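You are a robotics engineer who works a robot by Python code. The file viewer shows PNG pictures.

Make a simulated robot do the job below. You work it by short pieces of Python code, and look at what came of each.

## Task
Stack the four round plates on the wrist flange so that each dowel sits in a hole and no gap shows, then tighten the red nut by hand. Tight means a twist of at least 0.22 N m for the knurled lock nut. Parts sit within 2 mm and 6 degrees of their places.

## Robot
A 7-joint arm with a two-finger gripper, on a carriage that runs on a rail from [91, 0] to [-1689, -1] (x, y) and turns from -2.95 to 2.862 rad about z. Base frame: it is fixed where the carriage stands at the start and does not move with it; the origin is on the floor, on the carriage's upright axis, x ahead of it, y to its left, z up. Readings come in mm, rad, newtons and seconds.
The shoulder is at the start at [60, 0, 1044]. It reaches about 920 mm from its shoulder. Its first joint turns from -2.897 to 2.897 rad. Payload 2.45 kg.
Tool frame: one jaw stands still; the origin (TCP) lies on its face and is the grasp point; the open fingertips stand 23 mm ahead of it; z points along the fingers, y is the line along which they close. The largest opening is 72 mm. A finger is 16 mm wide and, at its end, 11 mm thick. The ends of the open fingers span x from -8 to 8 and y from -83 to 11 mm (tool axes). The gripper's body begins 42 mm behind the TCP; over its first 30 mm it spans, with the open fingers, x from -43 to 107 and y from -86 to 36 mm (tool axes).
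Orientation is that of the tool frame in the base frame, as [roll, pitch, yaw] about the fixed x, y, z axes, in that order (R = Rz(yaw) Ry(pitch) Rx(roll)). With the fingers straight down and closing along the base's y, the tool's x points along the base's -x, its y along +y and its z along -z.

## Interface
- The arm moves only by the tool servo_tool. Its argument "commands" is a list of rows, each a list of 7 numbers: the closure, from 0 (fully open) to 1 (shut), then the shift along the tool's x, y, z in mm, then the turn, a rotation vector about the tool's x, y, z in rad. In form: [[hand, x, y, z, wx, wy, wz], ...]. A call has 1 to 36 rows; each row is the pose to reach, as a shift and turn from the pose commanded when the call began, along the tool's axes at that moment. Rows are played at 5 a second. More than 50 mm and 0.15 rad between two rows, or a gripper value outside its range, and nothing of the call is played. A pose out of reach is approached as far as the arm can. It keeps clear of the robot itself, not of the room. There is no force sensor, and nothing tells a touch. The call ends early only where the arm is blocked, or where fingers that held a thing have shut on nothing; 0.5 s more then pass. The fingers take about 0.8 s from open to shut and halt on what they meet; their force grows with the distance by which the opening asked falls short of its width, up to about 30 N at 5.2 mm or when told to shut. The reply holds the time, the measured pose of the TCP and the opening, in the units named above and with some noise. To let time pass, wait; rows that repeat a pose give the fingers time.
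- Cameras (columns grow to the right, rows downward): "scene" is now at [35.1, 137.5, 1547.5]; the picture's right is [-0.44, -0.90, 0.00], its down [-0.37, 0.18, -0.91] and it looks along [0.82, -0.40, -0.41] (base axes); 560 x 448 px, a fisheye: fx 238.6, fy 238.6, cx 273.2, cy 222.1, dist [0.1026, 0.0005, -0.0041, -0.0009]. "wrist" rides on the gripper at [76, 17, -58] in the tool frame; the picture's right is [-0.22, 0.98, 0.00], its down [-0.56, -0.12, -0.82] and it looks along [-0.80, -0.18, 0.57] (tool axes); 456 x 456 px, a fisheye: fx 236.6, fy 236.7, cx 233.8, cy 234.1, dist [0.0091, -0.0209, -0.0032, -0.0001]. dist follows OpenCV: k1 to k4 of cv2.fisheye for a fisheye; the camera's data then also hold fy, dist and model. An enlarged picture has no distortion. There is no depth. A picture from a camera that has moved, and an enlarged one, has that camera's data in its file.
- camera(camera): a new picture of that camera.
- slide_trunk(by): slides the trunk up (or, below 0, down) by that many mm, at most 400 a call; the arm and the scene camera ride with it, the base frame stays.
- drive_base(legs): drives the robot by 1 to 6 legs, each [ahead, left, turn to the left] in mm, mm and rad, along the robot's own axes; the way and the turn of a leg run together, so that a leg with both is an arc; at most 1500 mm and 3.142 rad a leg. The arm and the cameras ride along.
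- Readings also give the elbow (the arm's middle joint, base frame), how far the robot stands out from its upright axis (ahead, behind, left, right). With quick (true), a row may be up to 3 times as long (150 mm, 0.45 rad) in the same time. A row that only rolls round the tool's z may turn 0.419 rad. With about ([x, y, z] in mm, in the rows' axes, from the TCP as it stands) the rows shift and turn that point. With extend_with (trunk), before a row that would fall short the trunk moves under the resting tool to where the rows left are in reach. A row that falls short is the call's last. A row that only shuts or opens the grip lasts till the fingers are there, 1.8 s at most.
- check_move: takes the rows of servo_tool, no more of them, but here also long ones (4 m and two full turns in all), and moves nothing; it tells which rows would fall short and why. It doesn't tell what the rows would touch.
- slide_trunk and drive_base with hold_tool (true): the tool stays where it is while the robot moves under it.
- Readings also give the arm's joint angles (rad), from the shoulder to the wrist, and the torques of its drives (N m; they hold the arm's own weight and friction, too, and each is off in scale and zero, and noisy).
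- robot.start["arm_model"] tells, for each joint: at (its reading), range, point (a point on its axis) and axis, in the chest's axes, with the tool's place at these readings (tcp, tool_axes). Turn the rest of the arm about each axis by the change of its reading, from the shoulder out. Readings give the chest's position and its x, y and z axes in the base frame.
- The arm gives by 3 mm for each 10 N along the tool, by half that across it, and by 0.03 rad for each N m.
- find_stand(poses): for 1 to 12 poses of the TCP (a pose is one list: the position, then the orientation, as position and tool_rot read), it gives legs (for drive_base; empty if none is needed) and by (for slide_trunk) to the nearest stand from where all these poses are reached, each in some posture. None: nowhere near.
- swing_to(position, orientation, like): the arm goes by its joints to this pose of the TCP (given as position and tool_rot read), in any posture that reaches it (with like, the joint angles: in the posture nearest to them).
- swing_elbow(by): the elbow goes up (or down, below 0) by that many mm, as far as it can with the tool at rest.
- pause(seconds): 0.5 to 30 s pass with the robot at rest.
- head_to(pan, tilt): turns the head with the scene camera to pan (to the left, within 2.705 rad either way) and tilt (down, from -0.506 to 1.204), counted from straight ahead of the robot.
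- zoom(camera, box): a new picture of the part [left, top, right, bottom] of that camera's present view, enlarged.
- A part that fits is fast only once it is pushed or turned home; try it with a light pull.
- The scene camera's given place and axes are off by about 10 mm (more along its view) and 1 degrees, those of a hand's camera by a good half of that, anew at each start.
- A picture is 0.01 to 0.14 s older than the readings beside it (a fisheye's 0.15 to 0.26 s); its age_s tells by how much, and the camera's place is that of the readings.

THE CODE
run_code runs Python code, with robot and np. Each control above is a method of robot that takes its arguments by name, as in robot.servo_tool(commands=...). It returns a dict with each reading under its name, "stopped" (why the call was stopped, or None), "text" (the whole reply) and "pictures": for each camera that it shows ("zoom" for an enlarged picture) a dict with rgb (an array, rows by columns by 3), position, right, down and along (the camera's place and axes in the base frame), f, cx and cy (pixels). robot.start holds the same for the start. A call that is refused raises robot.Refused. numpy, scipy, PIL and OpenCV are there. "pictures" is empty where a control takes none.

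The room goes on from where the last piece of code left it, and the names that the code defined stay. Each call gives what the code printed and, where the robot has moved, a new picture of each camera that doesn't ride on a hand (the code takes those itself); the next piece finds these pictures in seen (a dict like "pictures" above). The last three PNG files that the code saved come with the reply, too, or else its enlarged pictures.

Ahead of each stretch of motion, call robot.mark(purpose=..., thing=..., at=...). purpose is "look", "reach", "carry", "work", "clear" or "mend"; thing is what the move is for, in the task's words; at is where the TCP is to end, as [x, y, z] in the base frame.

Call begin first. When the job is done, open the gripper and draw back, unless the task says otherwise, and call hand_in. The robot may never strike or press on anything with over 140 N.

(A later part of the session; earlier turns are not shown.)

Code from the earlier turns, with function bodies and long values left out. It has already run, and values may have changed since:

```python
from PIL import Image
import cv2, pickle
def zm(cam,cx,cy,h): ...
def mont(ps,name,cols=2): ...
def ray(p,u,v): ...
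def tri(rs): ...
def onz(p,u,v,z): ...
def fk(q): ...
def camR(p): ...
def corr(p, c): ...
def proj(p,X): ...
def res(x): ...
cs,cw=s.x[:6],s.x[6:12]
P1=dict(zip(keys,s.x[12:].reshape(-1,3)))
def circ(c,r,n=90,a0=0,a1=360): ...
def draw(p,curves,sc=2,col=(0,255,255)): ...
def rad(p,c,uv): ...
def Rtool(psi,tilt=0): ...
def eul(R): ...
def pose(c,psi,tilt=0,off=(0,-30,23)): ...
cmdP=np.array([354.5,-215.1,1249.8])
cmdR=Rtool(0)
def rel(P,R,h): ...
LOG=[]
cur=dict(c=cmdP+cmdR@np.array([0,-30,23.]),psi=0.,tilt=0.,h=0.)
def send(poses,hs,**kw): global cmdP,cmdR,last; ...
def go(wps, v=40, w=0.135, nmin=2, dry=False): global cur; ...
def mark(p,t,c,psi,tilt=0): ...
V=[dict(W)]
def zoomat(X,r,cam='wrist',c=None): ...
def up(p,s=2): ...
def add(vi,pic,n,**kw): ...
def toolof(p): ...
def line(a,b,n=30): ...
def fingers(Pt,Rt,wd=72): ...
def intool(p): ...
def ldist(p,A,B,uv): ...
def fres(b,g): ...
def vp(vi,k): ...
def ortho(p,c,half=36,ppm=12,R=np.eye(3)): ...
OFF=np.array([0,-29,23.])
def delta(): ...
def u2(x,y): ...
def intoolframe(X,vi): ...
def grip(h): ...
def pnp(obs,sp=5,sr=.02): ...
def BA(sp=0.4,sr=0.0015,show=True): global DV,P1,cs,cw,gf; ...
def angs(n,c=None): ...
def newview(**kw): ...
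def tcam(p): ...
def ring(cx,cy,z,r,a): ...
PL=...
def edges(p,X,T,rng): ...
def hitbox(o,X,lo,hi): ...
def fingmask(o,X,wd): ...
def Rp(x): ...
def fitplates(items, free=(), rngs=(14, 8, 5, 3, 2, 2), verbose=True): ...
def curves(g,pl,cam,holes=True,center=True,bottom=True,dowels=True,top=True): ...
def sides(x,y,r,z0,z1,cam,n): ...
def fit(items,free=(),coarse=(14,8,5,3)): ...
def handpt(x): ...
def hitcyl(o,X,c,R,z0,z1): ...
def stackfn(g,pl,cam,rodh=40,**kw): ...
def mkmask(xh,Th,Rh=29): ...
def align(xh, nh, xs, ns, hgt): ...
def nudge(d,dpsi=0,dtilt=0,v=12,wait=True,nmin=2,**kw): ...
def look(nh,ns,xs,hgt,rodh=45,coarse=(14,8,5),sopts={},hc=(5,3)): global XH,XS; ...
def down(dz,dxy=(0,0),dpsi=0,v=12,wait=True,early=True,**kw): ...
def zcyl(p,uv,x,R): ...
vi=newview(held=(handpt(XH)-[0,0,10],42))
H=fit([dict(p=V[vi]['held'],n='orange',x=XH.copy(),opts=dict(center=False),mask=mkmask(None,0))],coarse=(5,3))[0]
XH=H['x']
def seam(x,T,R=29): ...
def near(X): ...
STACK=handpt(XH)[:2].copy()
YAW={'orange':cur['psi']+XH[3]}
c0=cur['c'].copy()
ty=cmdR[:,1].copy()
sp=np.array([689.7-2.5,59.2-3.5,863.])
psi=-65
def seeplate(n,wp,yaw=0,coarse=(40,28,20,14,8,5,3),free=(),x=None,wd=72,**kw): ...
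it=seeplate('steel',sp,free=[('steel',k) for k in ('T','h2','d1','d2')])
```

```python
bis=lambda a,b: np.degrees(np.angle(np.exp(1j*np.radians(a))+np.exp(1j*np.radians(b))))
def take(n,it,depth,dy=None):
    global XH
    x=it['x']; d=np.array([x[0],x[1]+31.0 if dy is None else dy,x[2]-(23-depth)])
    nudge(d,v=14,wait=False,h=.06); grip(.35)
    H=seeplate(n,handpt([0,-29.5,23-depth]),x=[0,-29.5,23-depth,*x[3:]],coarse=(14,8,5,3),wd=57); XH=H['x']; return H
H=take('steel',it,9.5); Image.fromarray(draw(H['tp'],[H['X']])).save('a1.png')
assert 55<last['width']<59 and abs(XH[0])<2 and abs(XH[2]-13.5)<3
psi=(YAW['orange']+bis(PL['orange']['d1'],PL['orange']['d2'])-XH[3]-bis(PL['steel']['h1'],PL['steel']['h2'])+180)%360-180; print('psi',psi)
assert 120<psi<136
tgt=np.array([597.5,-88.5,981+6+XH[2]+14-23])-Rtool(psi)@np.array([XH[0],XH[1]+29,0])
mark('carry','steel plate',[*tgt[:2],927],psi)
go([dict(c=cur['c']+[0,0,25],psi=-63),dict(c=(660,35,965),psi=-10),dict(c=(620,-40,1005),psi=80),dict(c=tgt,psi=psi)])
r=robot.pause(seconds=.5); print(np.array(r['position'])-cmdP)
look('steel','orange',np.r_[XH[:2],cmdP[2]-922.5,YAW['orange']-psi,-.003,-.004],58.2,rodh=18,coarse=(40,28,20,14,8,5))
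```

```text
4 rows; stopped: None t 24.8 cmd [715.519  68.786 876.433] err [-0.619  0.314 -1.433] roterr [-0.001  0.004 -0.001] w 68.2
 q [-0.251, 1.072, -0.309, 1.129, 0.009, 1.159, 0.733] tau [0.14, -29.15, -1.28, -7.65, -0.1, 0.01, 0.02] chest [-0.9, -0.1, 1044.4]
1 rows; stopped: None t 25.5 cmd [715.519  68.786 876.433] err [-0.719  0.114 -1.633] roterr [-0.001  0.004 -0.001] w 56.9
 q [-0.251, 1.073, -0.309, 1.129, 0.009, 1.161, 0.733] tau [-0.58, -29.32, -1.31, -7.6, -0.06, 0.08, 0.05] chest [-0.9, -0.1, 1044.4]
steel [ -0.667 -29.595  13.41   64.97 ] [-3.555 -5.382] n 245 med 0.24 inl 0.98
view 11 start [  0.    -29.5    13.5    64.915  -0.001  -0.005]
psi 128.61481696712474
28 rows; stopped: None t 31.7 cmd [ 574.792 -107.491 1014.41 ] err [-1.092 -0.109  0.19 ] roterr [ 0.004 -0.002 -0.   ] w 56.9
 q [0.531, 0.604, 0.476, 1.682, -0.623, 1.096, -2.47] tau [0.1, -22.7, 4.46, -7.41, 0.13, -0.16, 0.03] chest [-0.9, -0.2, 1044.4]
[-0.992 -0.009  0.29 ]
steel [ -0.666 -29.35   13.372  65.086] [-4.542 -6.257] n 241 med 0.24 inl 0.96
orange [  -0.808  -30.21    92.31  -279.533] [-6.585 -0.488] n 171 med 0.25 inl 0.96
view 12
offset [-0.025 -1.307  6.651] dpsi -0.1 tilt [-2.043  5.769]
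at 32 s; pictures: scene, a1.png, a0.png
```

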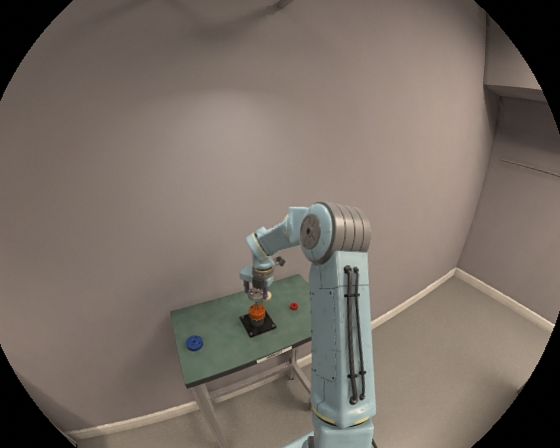

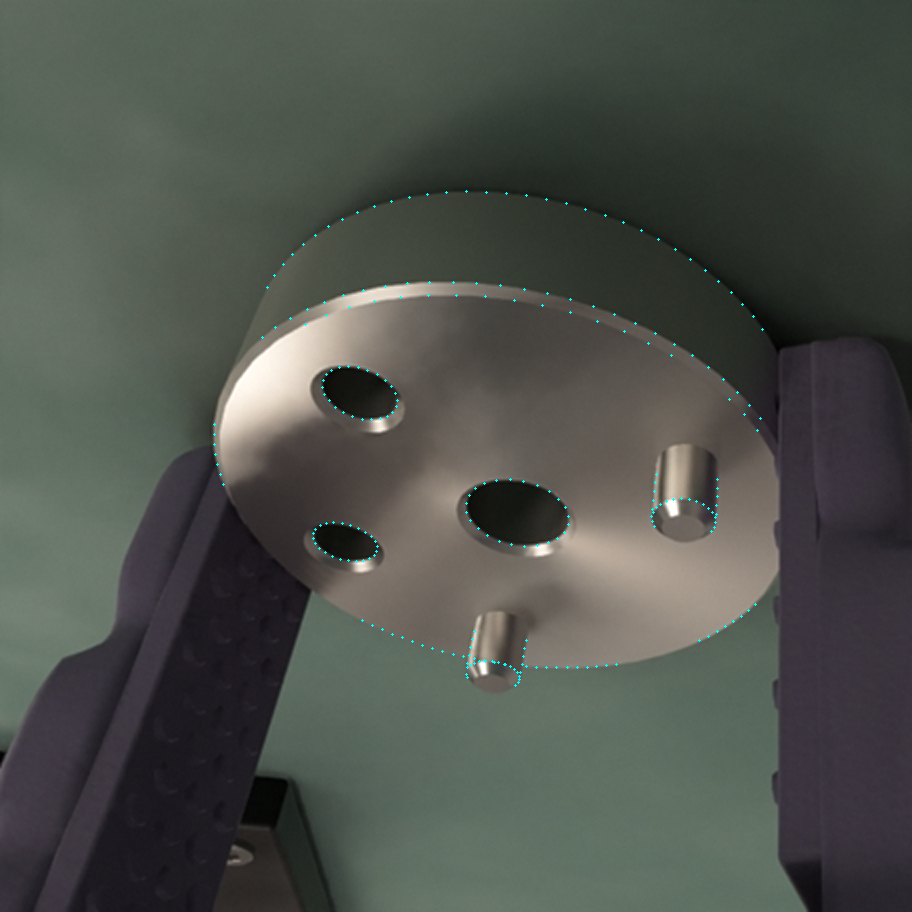

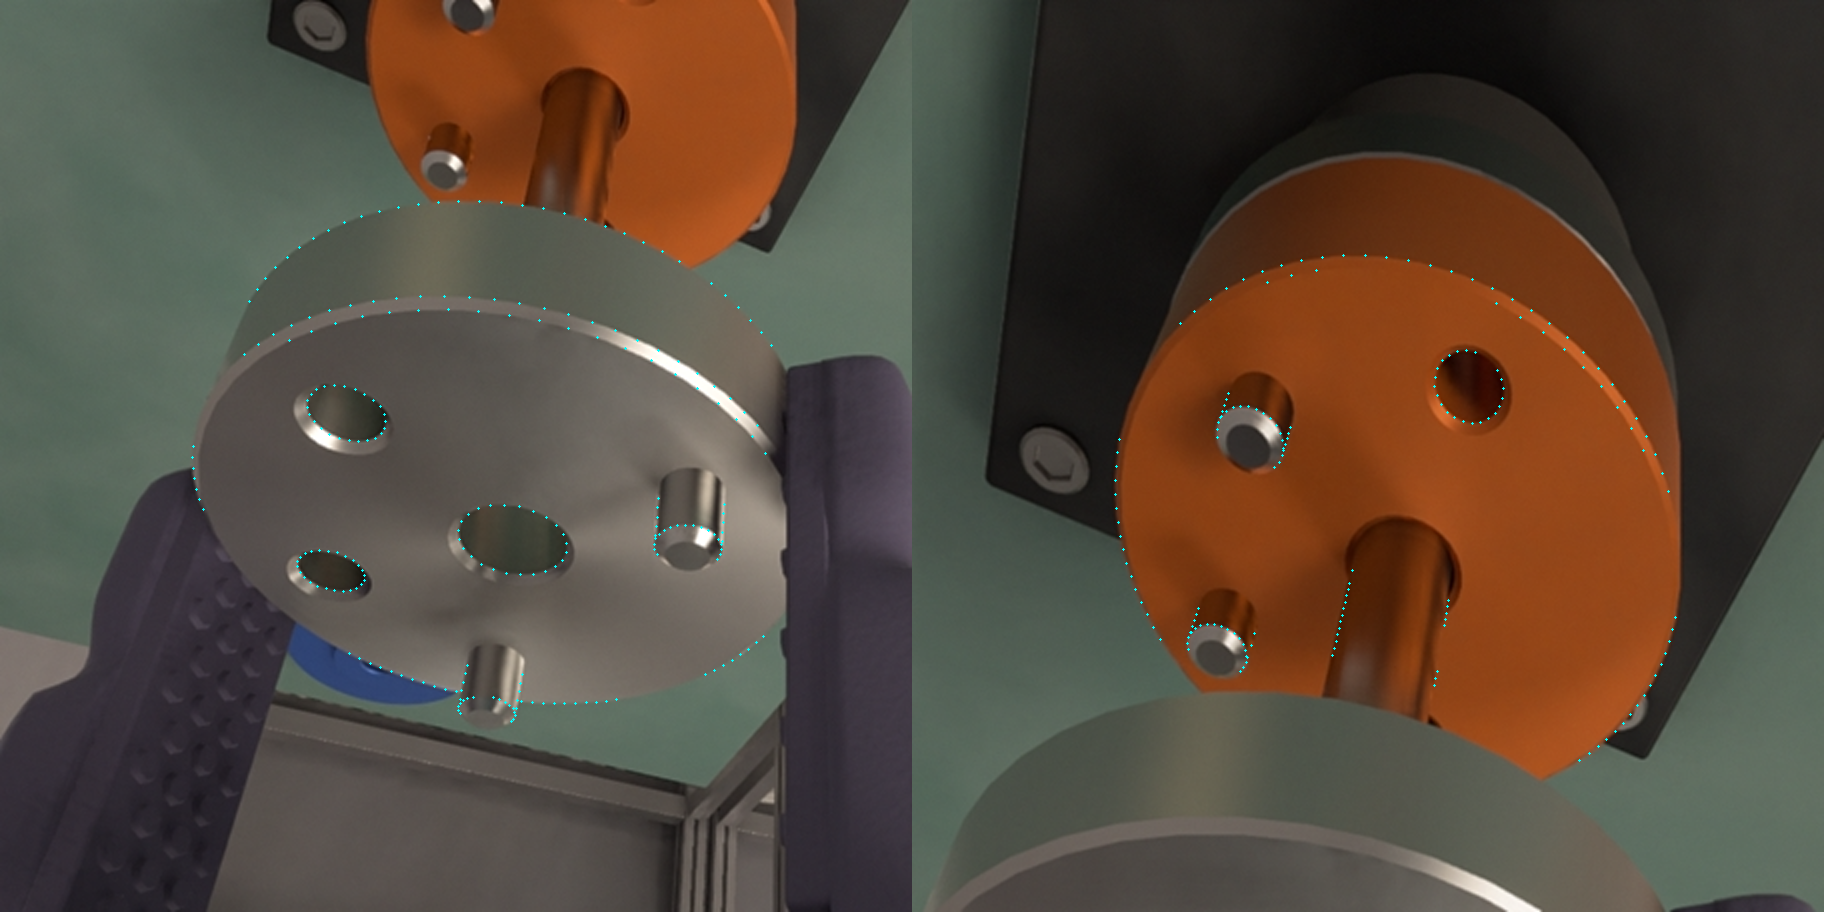

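```python
down(14,(-.3,-.9),dpsi=-.1,v=6)
def heldfit(n,r=42,**kw):
    global XH
    vi=newview(held=(handpt(XH)-[0,0,8],r))
    H=fit([dict(p=V[vi]['held'],n=n,x=XH.copy(),opts=dict(center=False),mask=mkmask(None,0),**kw)],coarse=(8,5,3))[0]; XH=H['x']; return H
H=heldfit('steel')
mont([draw(H['tp'],[H['X']]),cv2.resize(zoomat((599,-89,945),75,'scene')['rgb'],(912,912),interpolation=cv2.INTER_CUBIC)],'a0.png')
```

```text
4 rows; stopped: None t 33.5 cmd [ 575.276 -106.655 1000.41 ] err [-0.076  0.155 -1.51 ] roterr [ 0.004 -0.002 -0.   ] w 56.9
 q [0.524, 0.625, 0.469, 1.696, -0.625, 1.058, -2.443] tau [-0.52, -22.83, 4.18, -6.82, 0.03, -0.29, 0.07] chest [-0.8, -0.1, 1044.4]
  settled err [-0.176  0.155 -1.41 ] tau [-0.39, -22.99, 4.1, -7.24, 0.06, -0.2, 0.04] w 56.9
steel [ -0.619 -29.322  13.325  65.021] [-4.875 -5.839] n 183 med 0.24 inl 0.96
at 34 s; pictures: scene, a0.png
```

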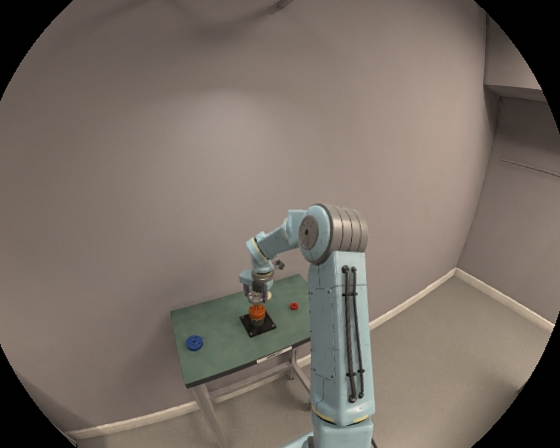

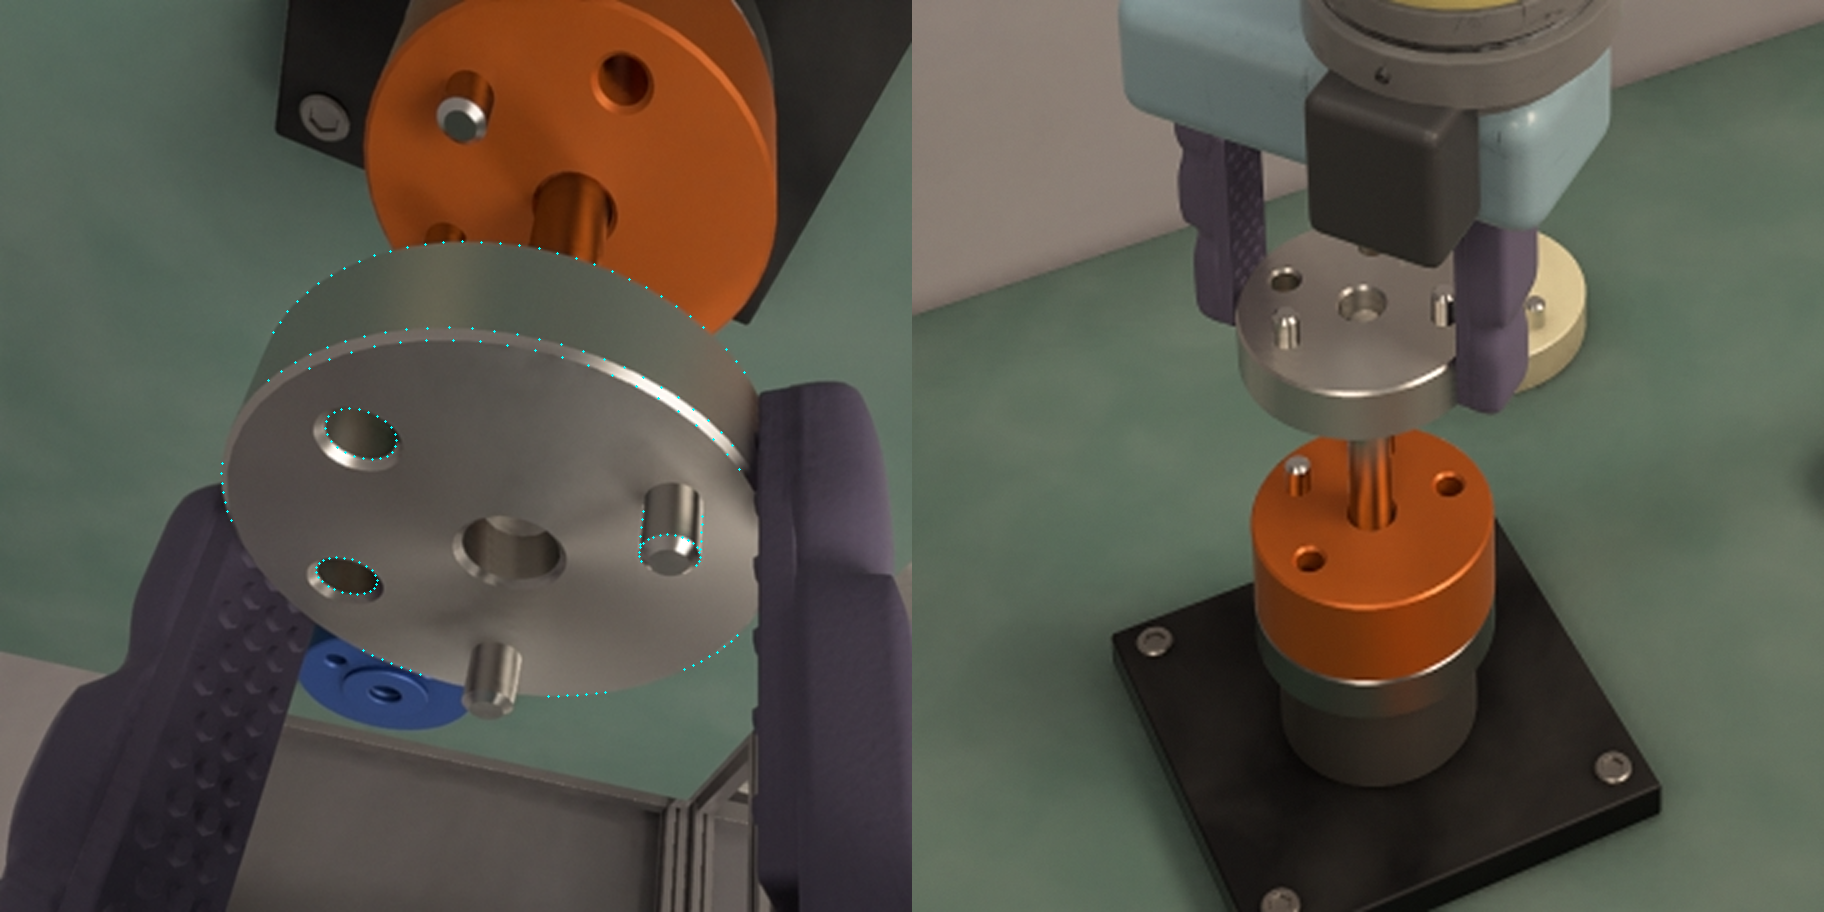

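```python
def slide(zs,dxy=(0,0),dpsi=0):
    l=cmdR@np.array([*dxy,0.]); l[2]=0; c=cur['c']+l; cur['psi']+=dpsi
    send([pose(c-[0,0,z],cur['psi'],cur['tilt'],OFF) for z in zs],[cur['h']]*len(zs)); cur['c']=c-[0,0,zs[-1]]
    r=robot.pause(seconds=.5); print('  settled err',np.array(r['position'])-cmdP,'tau',r['joint torques'],'w',r['width'])
slide([5,15,26,35,40,43.5,47,50.5,53.5])
H=heldfit('steel')
mont([draw(H['tp'],[near(seam(XH,14)),near(seam(XH,38.1))]),cv2.resize(zoomat((599,-89,925),65,'scene')['rgb'],(912,912),interpolation=cv2.INTER_CUBIC)],'a0.png')
```

```text
9 rows; stopped: None t 36.0 cmd [ 575.276 -106.655  946.91 ] err [-0.376  0.355  2.59 ] roterr [ 0.005 -0.005 -0.002] w 56.9
 q [0.506, 0.696, 0.442, 1.742, -0.635, 0.918, -2.36] tau [-0.63, -20.56, 3.99, -3.37, 0.25, 0.33, 0.02] chest [-1.1, -0.2, 1044.5]
  settled err [-0.376  0.355  2.59 ] tau [-0.86, -20.39, 4.28, -4.12, 0.17, 0.18, -0.01] w 56.9
steel [ -0.733 -29.413  13.446  65.085] [-3.811 -5.105] n 182 med 0.23 inl 0.96
at 37 s; pictures: scene, a0.png
```

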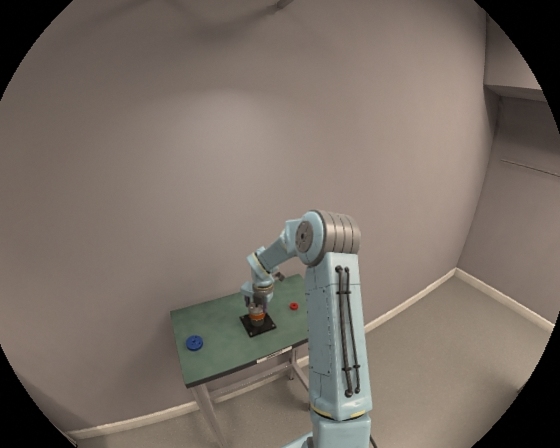

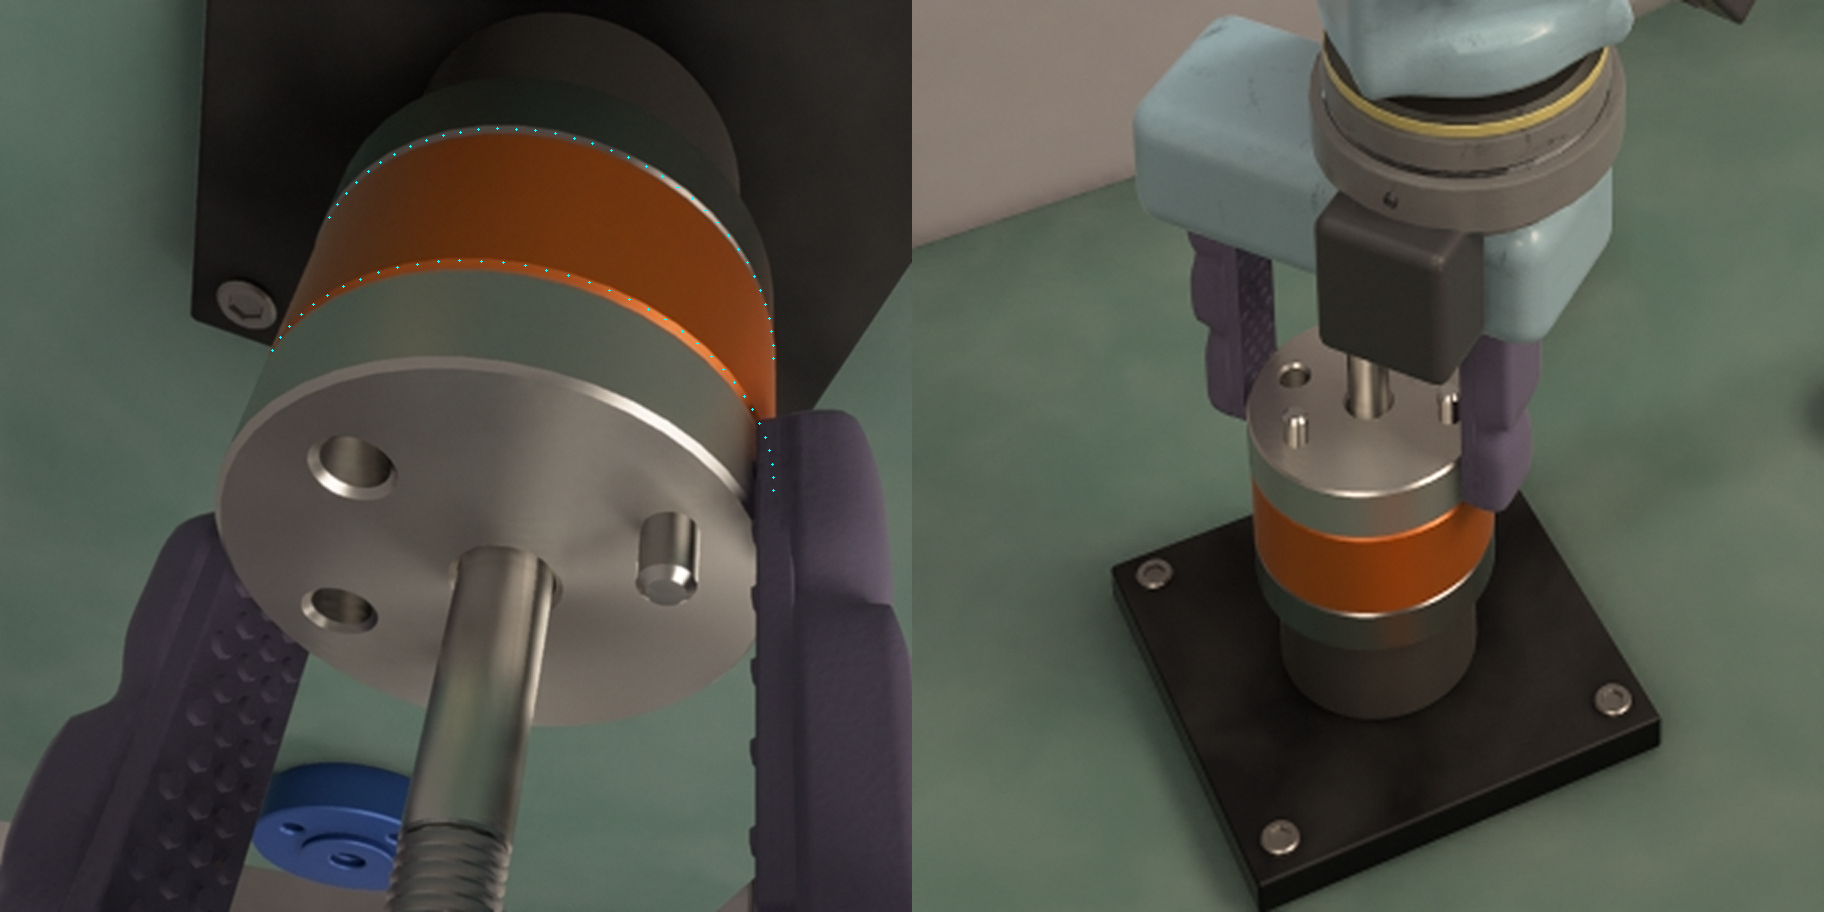

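```python
def release(n,dz,h=0):
    c0=cur['c'].copy(); ty=cmdR[:,1].copy(); mark('clear',n,c0+[0,0,40],cur['psi'])
    send([pose(c0+[0,0,dz/2],cur['psi'],cur['tilt'],OFF),pose(c0+ty*1.5+[0,0,dz],cur['psi'],cur['tilt'],OFF)],[h,h]); cur.update(c=c0+ty*1.5+[0,0,dz],h=h); return c0,ty
YAW['steel']=cur['psi']+XH[3]; ST={-91:STACK,128:handpt(XH)[:2].copy()}; print(ST,YAW)
c0,ty=release('steel plate',2.6)
sp=np.array([719.,-171.6,860.7]); psi=28
mark('reach','cream plate',sp-[0,0,8],psi)
go([dict(c=c0+ty*4+[0,0,22],psi=124),dict(c=(603,-94,990),psi=100),dict(c=(648,-123,992),psi=72),dict(c=(698,-158,935),psi=42),dict(c=sp+Rtool(psi)[:,1]*4+[0,0,16],psi=psi)],v=35)
r=robot.pause(seconds=.5); print(np.array(r['position'])-cmdP)
PL['cream'].update(d1=-58.4,d2=-158.8)
it=seeplate('cream',sp,free=[('cream',k) for k in ('T','h2','d1','d2')])
mont([draw(it['tp'],[it['X']],col=(255,0,0)),up(robot.camera(camera='wrist')['pictures']['wrist'])],'a0.png')
```

```text
{-91: array([596.857, -91.908]), 128: array([597.834, -87.766])} {'orange': np.float64(-150.93278348220227), 'steel': np.float64(193.59995663358228)}
2 rows; stopped: None t 37.4 cmd [ 574.103 -107.589  949.51 ] err [-0.803  0.189 -0.31 ] roterr [ 0.004 -0.003 -0.002] w 71.6
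 q [0.508, 0.693, 0.442, 1.747, -0.634, 0.918, -2.36] tau [0.06, -23.37, 4.36, -6.33, 0.03, -0.14, 0.0] chest [-0.8, -0.1, 1044.4]
15 rows; stopped: None t 40.8 cmd [ 703.507 -142.463  899.7  ] err [-1.607  0.463  0.1  ] roterr [-0.001  0.001 -0.003] w 71.6
 q [0.236, 1.016, 0.038, 1.133, -0.356, 1.166, -1.0] tau [-0.45, -30.24, 1.42, -7.61, -0.06, -0.33, 0.09] chest [-1.0, -0.1, 1044.4]
[-1.707  0.663  0.2  ]
cream [ -0.79  -35.321  37.907 -27.701] [ 3.003 -1.791] n 271 med 0.24 inl 0.97
{('cream', 'T'): 13.05, ('cream', 'h2'): 141.43, ('cream', 'd1'): -58.92, ('cream', 'd2'): -158.56}
view 15 start [ -0.    -33.     39.    -28.     -0.003  -0.004]
at 41 s; pictures: scene, a0.png
```

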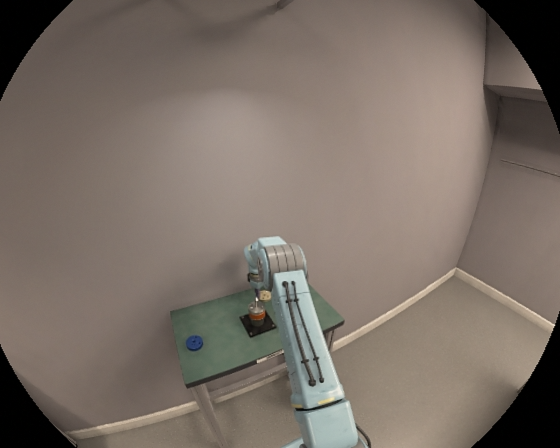

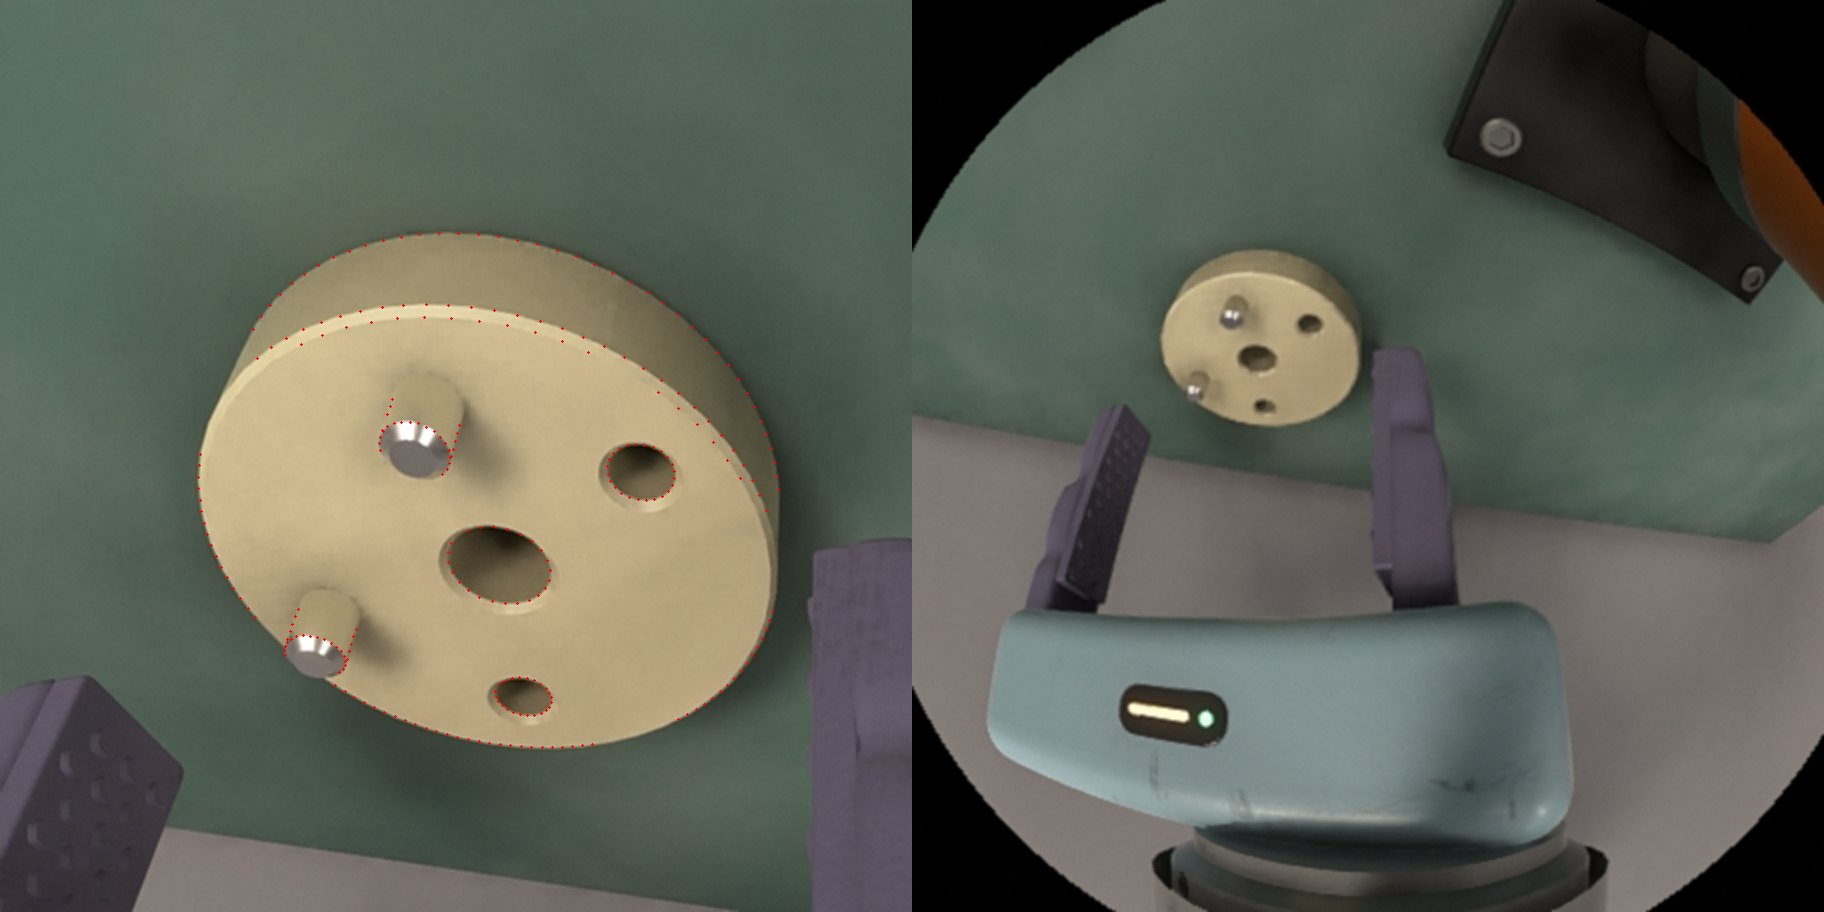

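```python
H=take('cream',it,8.3,dy=-3.7); Image.fromarray(draw(H['tp'],[H['X']],col=(255,0,0))).save('a1.png')
assert 55<last['width']<59 and abs(XH[0])<2.5 and abs(XH[2]-14.7)<3
psi=(YAW['steel']+bis(PL['steel']['d1'],PL['steel']['d2'])-XH[3]-bis(PL['cream']['h1'],PL['cream']['h2'])+180)%360-180; print('psi',psi)
assert 110<psi<125
tgt=np.array([598.1,-87.8,981+6+XH[2]+13-23])-Rtool(psi)@np.array([XH[0],XH[1]+29,0])
mark('carry','cream plate',[*tgt[:2],941],psi)
go([dict(c=cur['c']+[-2,1,25],psi=29),dict(c=(690,-152,965),psi=55),dict(c=(645,-120,1002),psi=88),dict(c=tgt,psi=psi)],v=35)
r=robot.pause(seconds=.5); print((np.array(r['position'])-cmdP)@cmdR)
look('cream','steel',np.r_[XH[:2],cmdP[2]-936.2,YAW['steel']-psi,-.004,-.002],44.2,rodh=14,coarse=(40,28,20,14,8,5))
```

```text
4 rows; stopped: None t 42.5 cmd [ 705.942 -145.359  876.493] err [-1.142  0.359 -1.493] roterr [ 0.002  0.001 -0.   ] w 68.7
 q [0.239, 1.059, 0.04, 1.114, -0.351, 1.136, -0.995] tau [-0.26, -29.76, 1.34, -7.82, -0.07, -0.33, 0.07] chest [-0.9, -0.1, 1044.4]
1 rows; stopped: None t 43.2 cmd [ 705.942 -145.359  876.493] err [0.158 1.259 0.007] roterr [ 0.001  0.    -0.   ] w 56.8
 q [0.239, 1.058, 0.04, 1.114, -0.351, 1.138, -0.995] tau [-0.4, -29.87, 1.4, -7.27, -0.09, -0.22, 0.09] chest [-0.9, -0.1, 1044.4]
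cream [  0.971 -29.435  15.011 -27.661] [-3.382 -4.761] n 246 med 0.24 inl 0.99
view 16 start [  0.    -29.5    14.7   -27.701   0.003  -0.002]
psi 116.34361825541009
14 rows; stopped: None t 46.4 cmd [ 571.29   -99.991 1015.011] err [-0.89   0.691 -1.311] roterr [0.002 0.005 0.001] w 56.8
 q [0.487, 0.585, 0.426, 1.702, -0.581, 1.08, -2.269] tau [0.03, -21.43, 3.84, -7.34, 0.02, -0.21, 0.07] chest [-0.9, -0.1, 1044.4]
[-0.881  0.446  1.311]
cream [  1.02  -29.278  15.003 -27.677] [-5.098 -5.117] n 245 med 0.24 inl 0.98
steel [  1.136 -31.104  77.761  77.262] [2.442 3.937] n 126 med 0.23 inl 0.94
view 17
offset [ 0.008 -1.784  5.507] dpsi 0.02 tilt [7.54  9.054]
at 47 s; pictures: scene, a1.png, a0.png
```

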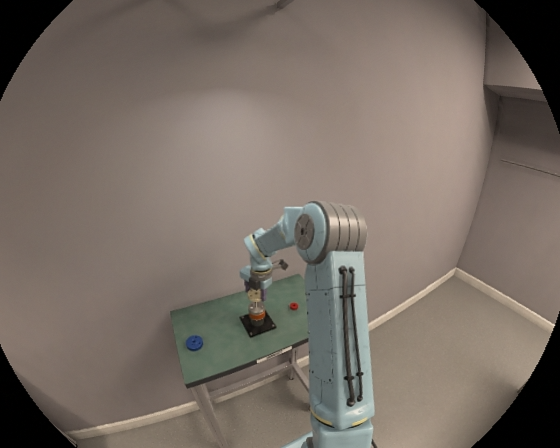

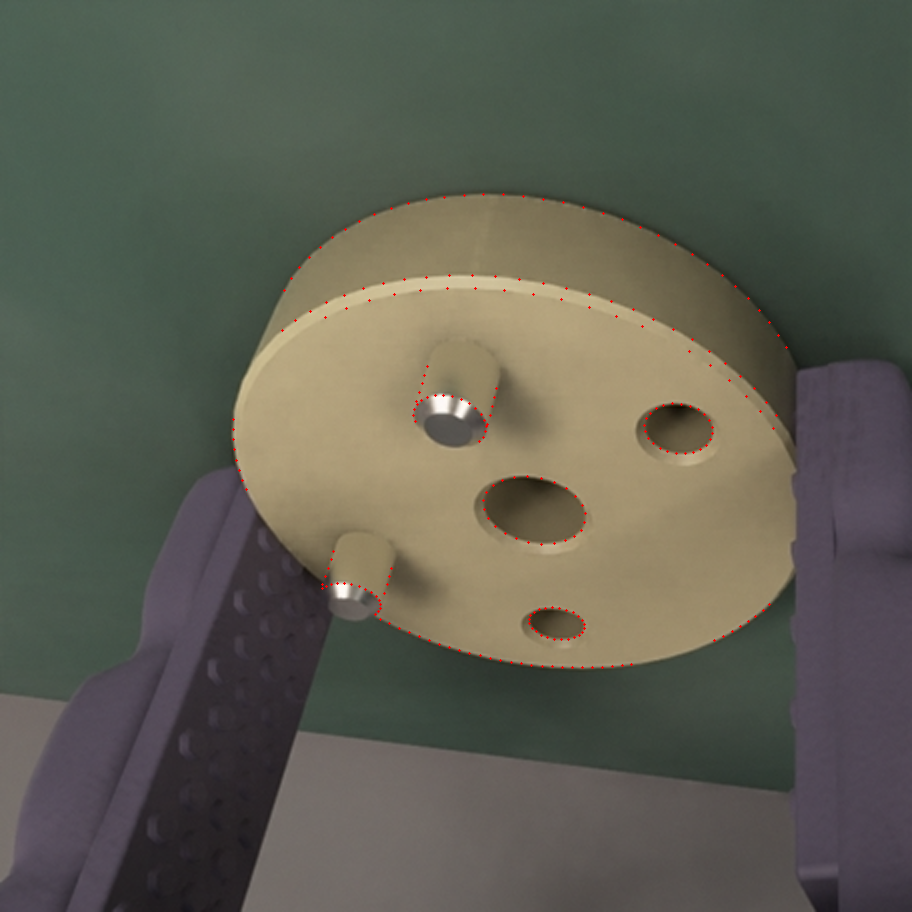

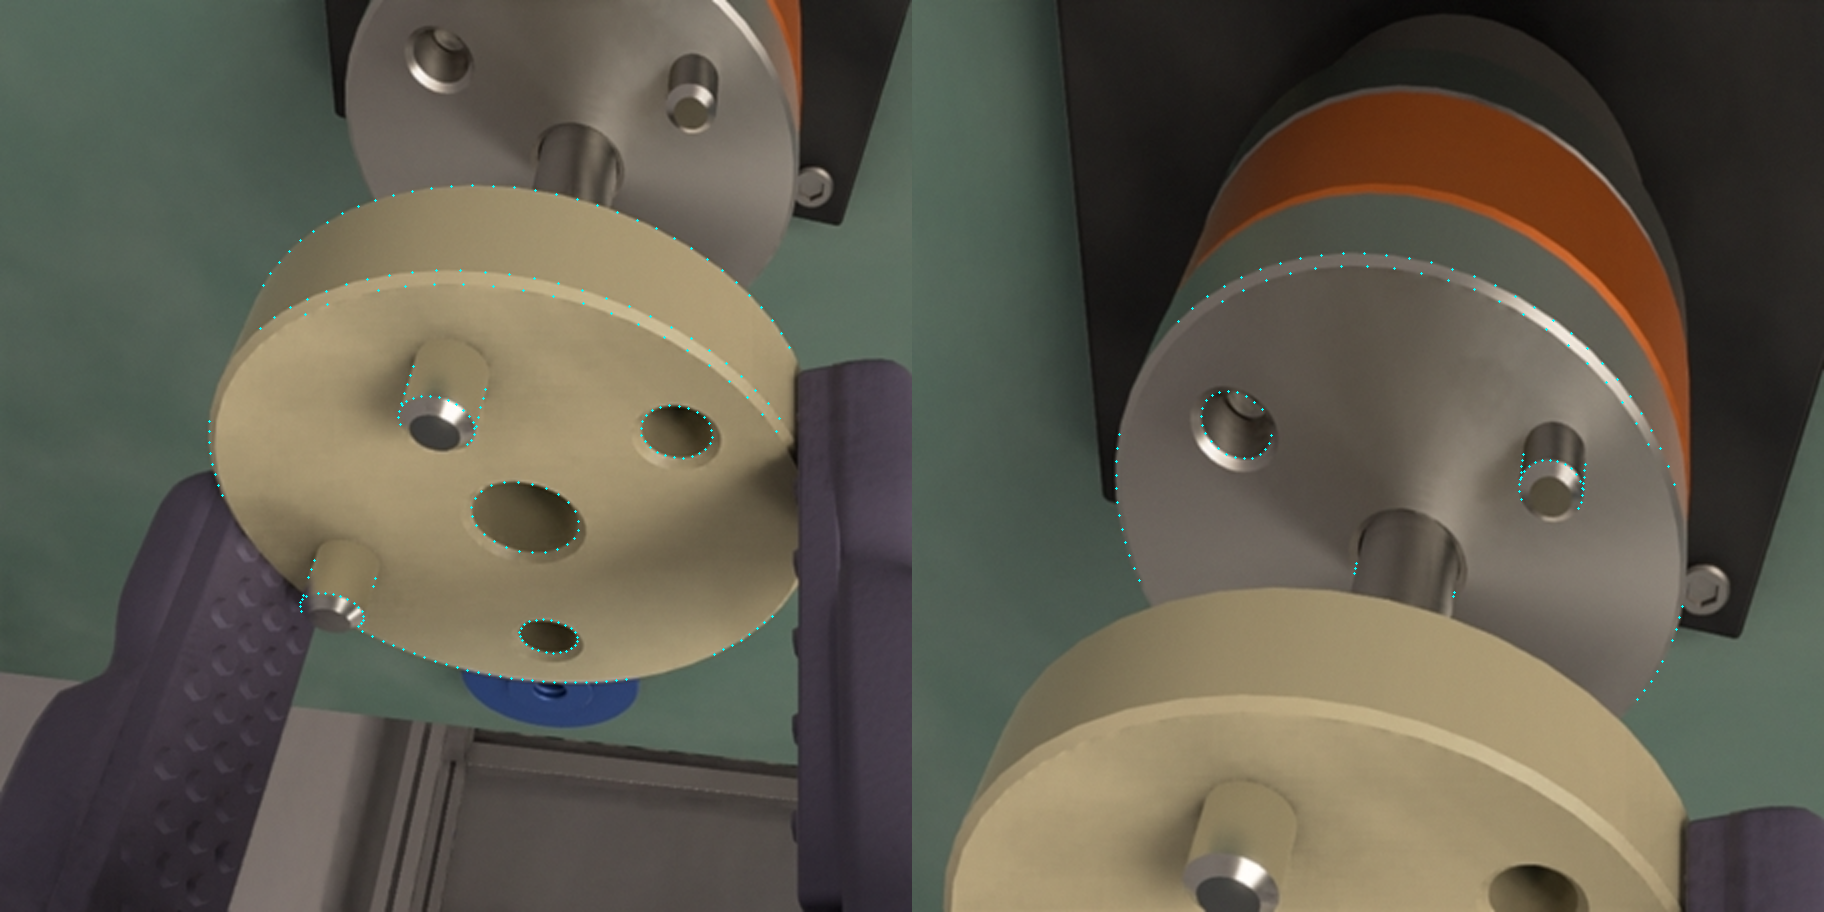

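```python
tau0=last['joint torques'][1]
slide([1.5,3.5,7,10.5,14],(-.4,-1.5))
ok=last['position'][2]-cmdP[2]<1.5 and last['joint torques'][1]-tau0<2.5; print('entered',ok)
if ok:
    slide([5,13,21,26.5,30,33.5,37,40])
H=heldfit('cream')
mont([draw(H['tp'],[near(seam(XH,13)),near(seam(XH,27.1))],col=(255,0,0)),cv2.resize(zoomat((599,-89,930),65,'scene')['rgb'],(912,912),interpolation=cv2.INTER_CUBIC)],'a0.png')
```

```text
5 rows; stopped: None t 48.2 cmd [ 572.457  -98.967 1001.011] err [ 0.543 -0.733  0.989] roterr [-0.001  0.006 -0.002] w 56.8
 q [0.478, 0.604, 0.419, 1.709, -0.583, 1.051, -2.246] tau [-0.85, -22.18, 4.31, -6.47, 0.21, -0.33, 0.05] chest [-0.9, -0.2, 1044.4]
  settled err [ 0.543 -0.633  0.989] tau [-1.19, -22.11, 4.54, -7.21, 0.23, -0.18, 0.0] w 56.8
entered True
8 rows; stopped: None t 50.5 cmd [572.457 -98.967 961.011] err [-0.357  0.467  3.189] roterr [-0.002 -0.007 -0.002] w 56.8
 q [0.468, 0.656, 0.4, 1.751, -0.585, 0.93, -2.178] tau [-2.62, -16.42, 4.41, -4.29, 0.26, -0.51, 0.04] chest [0.0, 1.0, 1045.0]
  settled err [-0.357  0.467  3.189] tau [-2.6, -17.83, 4.87, -4.43, 0.35, -0.48, 0.01] w 56.8
cream [  0.998 -29.254  15.011 -27.626] [-4.192 -6.889] n 189 med 0.24 inl 0.98
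at 51 s; pictures: scene, a0.png
```

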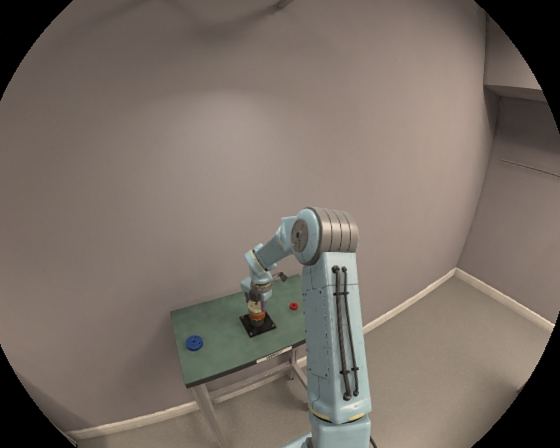

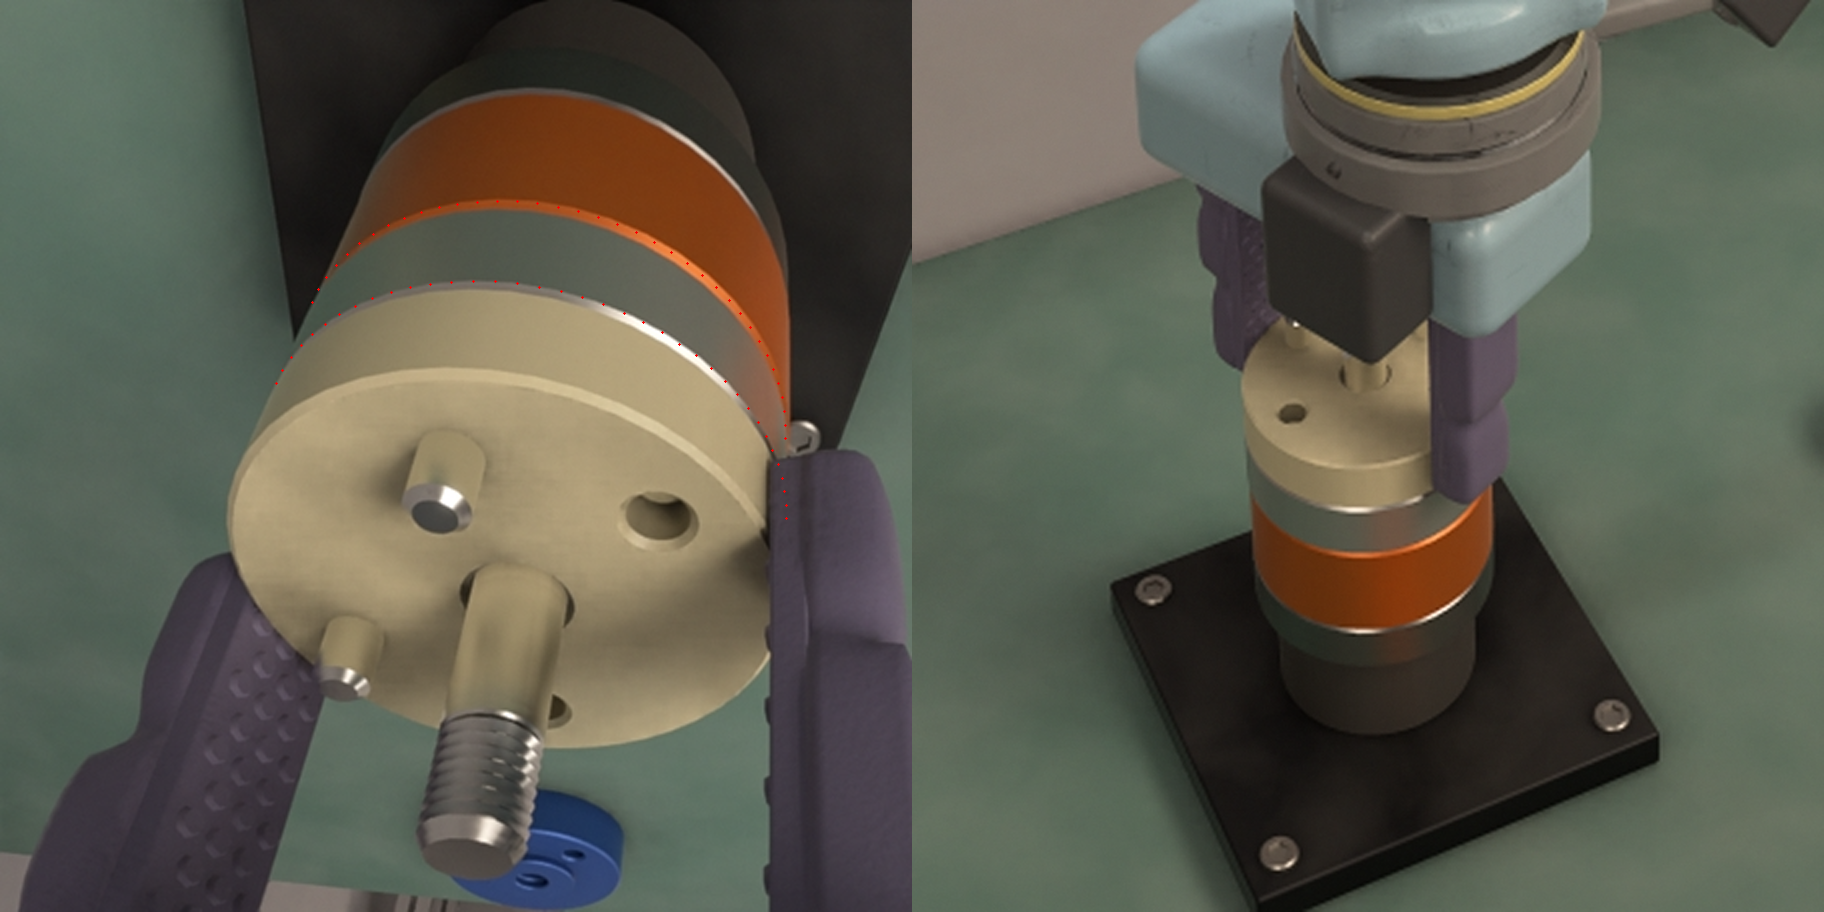

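```python
YAW['cream']=cur['psi']+XH[3]; ST[116]=handpt(XH)[:2].copy(); print(ST,YAW)
print('blue radius',rad(vp(0,'blue'),np.r_[P1['blue','c'][:2],P1['blue','h1'][2]-.7],[(353,195),(150,364),(89,320),(250,162)]),P1['blue','c'],P1['blue','h1'])
c0,ty=release('cream plate',3.1)
sp=np.array([596.5,148.3,865.5]); psi=70
mark('reach','blue plate',sp-[0,0,11],psi)
go([dict(c=c0+ty*4+[0,0,22],psi=115),dict(c=(593,-60,992),psi=108),dict(c=(595,70,965),psi=84),dict(c=sp+Rtool(psi)[:,1]*4+[0,0,16],psi=psi)],v=38)
r=robot.pause(seconds=.5); print((np.array(r['position'])-cmdP)@cmdR)
PL['blue'].update(T=17.,boss=2.6)
it=seeplate('blue',sp,free=[('blue',k) for k in ('T','h2','boss')])
mont([draw(it['tp'],[it['X']]),up(robot.camera(camera='wrist')['pictures']['wrist'])],'a0.png')
```

```text
{-91: array([596.857, -91.908]), 128: array([597.834, -87.766]), 116: array([599.116, -86.88 ])} {'orange': np.float64(-150.93278348220227), 'steel': np.float64(193.59995663358228), 'cream': np.float64(88.71809210489906)}
blue radius [np.float64(28.8), np.float64(29.2), np.float64(28.7), np.float64(28.2)] [597.61  147.96  868.397] [585.506 131.964 865.81 ]
2 rows; stopped: None t 51.8 cmd [571.113 -99.633 964.111] err [-0.813  0.033 -0.111] roterr [ 0.002  0.004 -0.002] w 71.7
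 q [0.469, 0.656, 0.401, 1.751, -0.583, 0.939, -2.183] tau [-0.43, -23.46, 4.47, -6.52, 0.14, -0.48, 0.12] chest [0.0, -0.7, 1043.4]
11 rows; stopped: None t 54.5 cmd [565.49  159.587 904.5  ] err [-0.69   0.913 -1.3  ] roterr [-0.001  0.005  0.002] w 71.7
 q [-0.164, 0.749, 0.209, 1.744, -0.435, 0.789, -0.929] tau [-0.44, -24.56, 2.36, -5.9, -0.05, -0.27, 0.1] chest [0.0, -0.6, 1043.5]
[-0.434  0.892  0.9  ]
blue [  0.405 -34.963  39.867 -70.01 ] [ 4.328 -9.766] n 218 med 0.23 inl 0.98
{('blue', 'T'): 16.23, ('blue', 'h2'): -27.09, ('blue', 'boss'): 3.28}
view 19 start [ -0.    -33.     39.    -70.     -0.003  -0.004]
at 55 s; pictures: scene, a0.png
```

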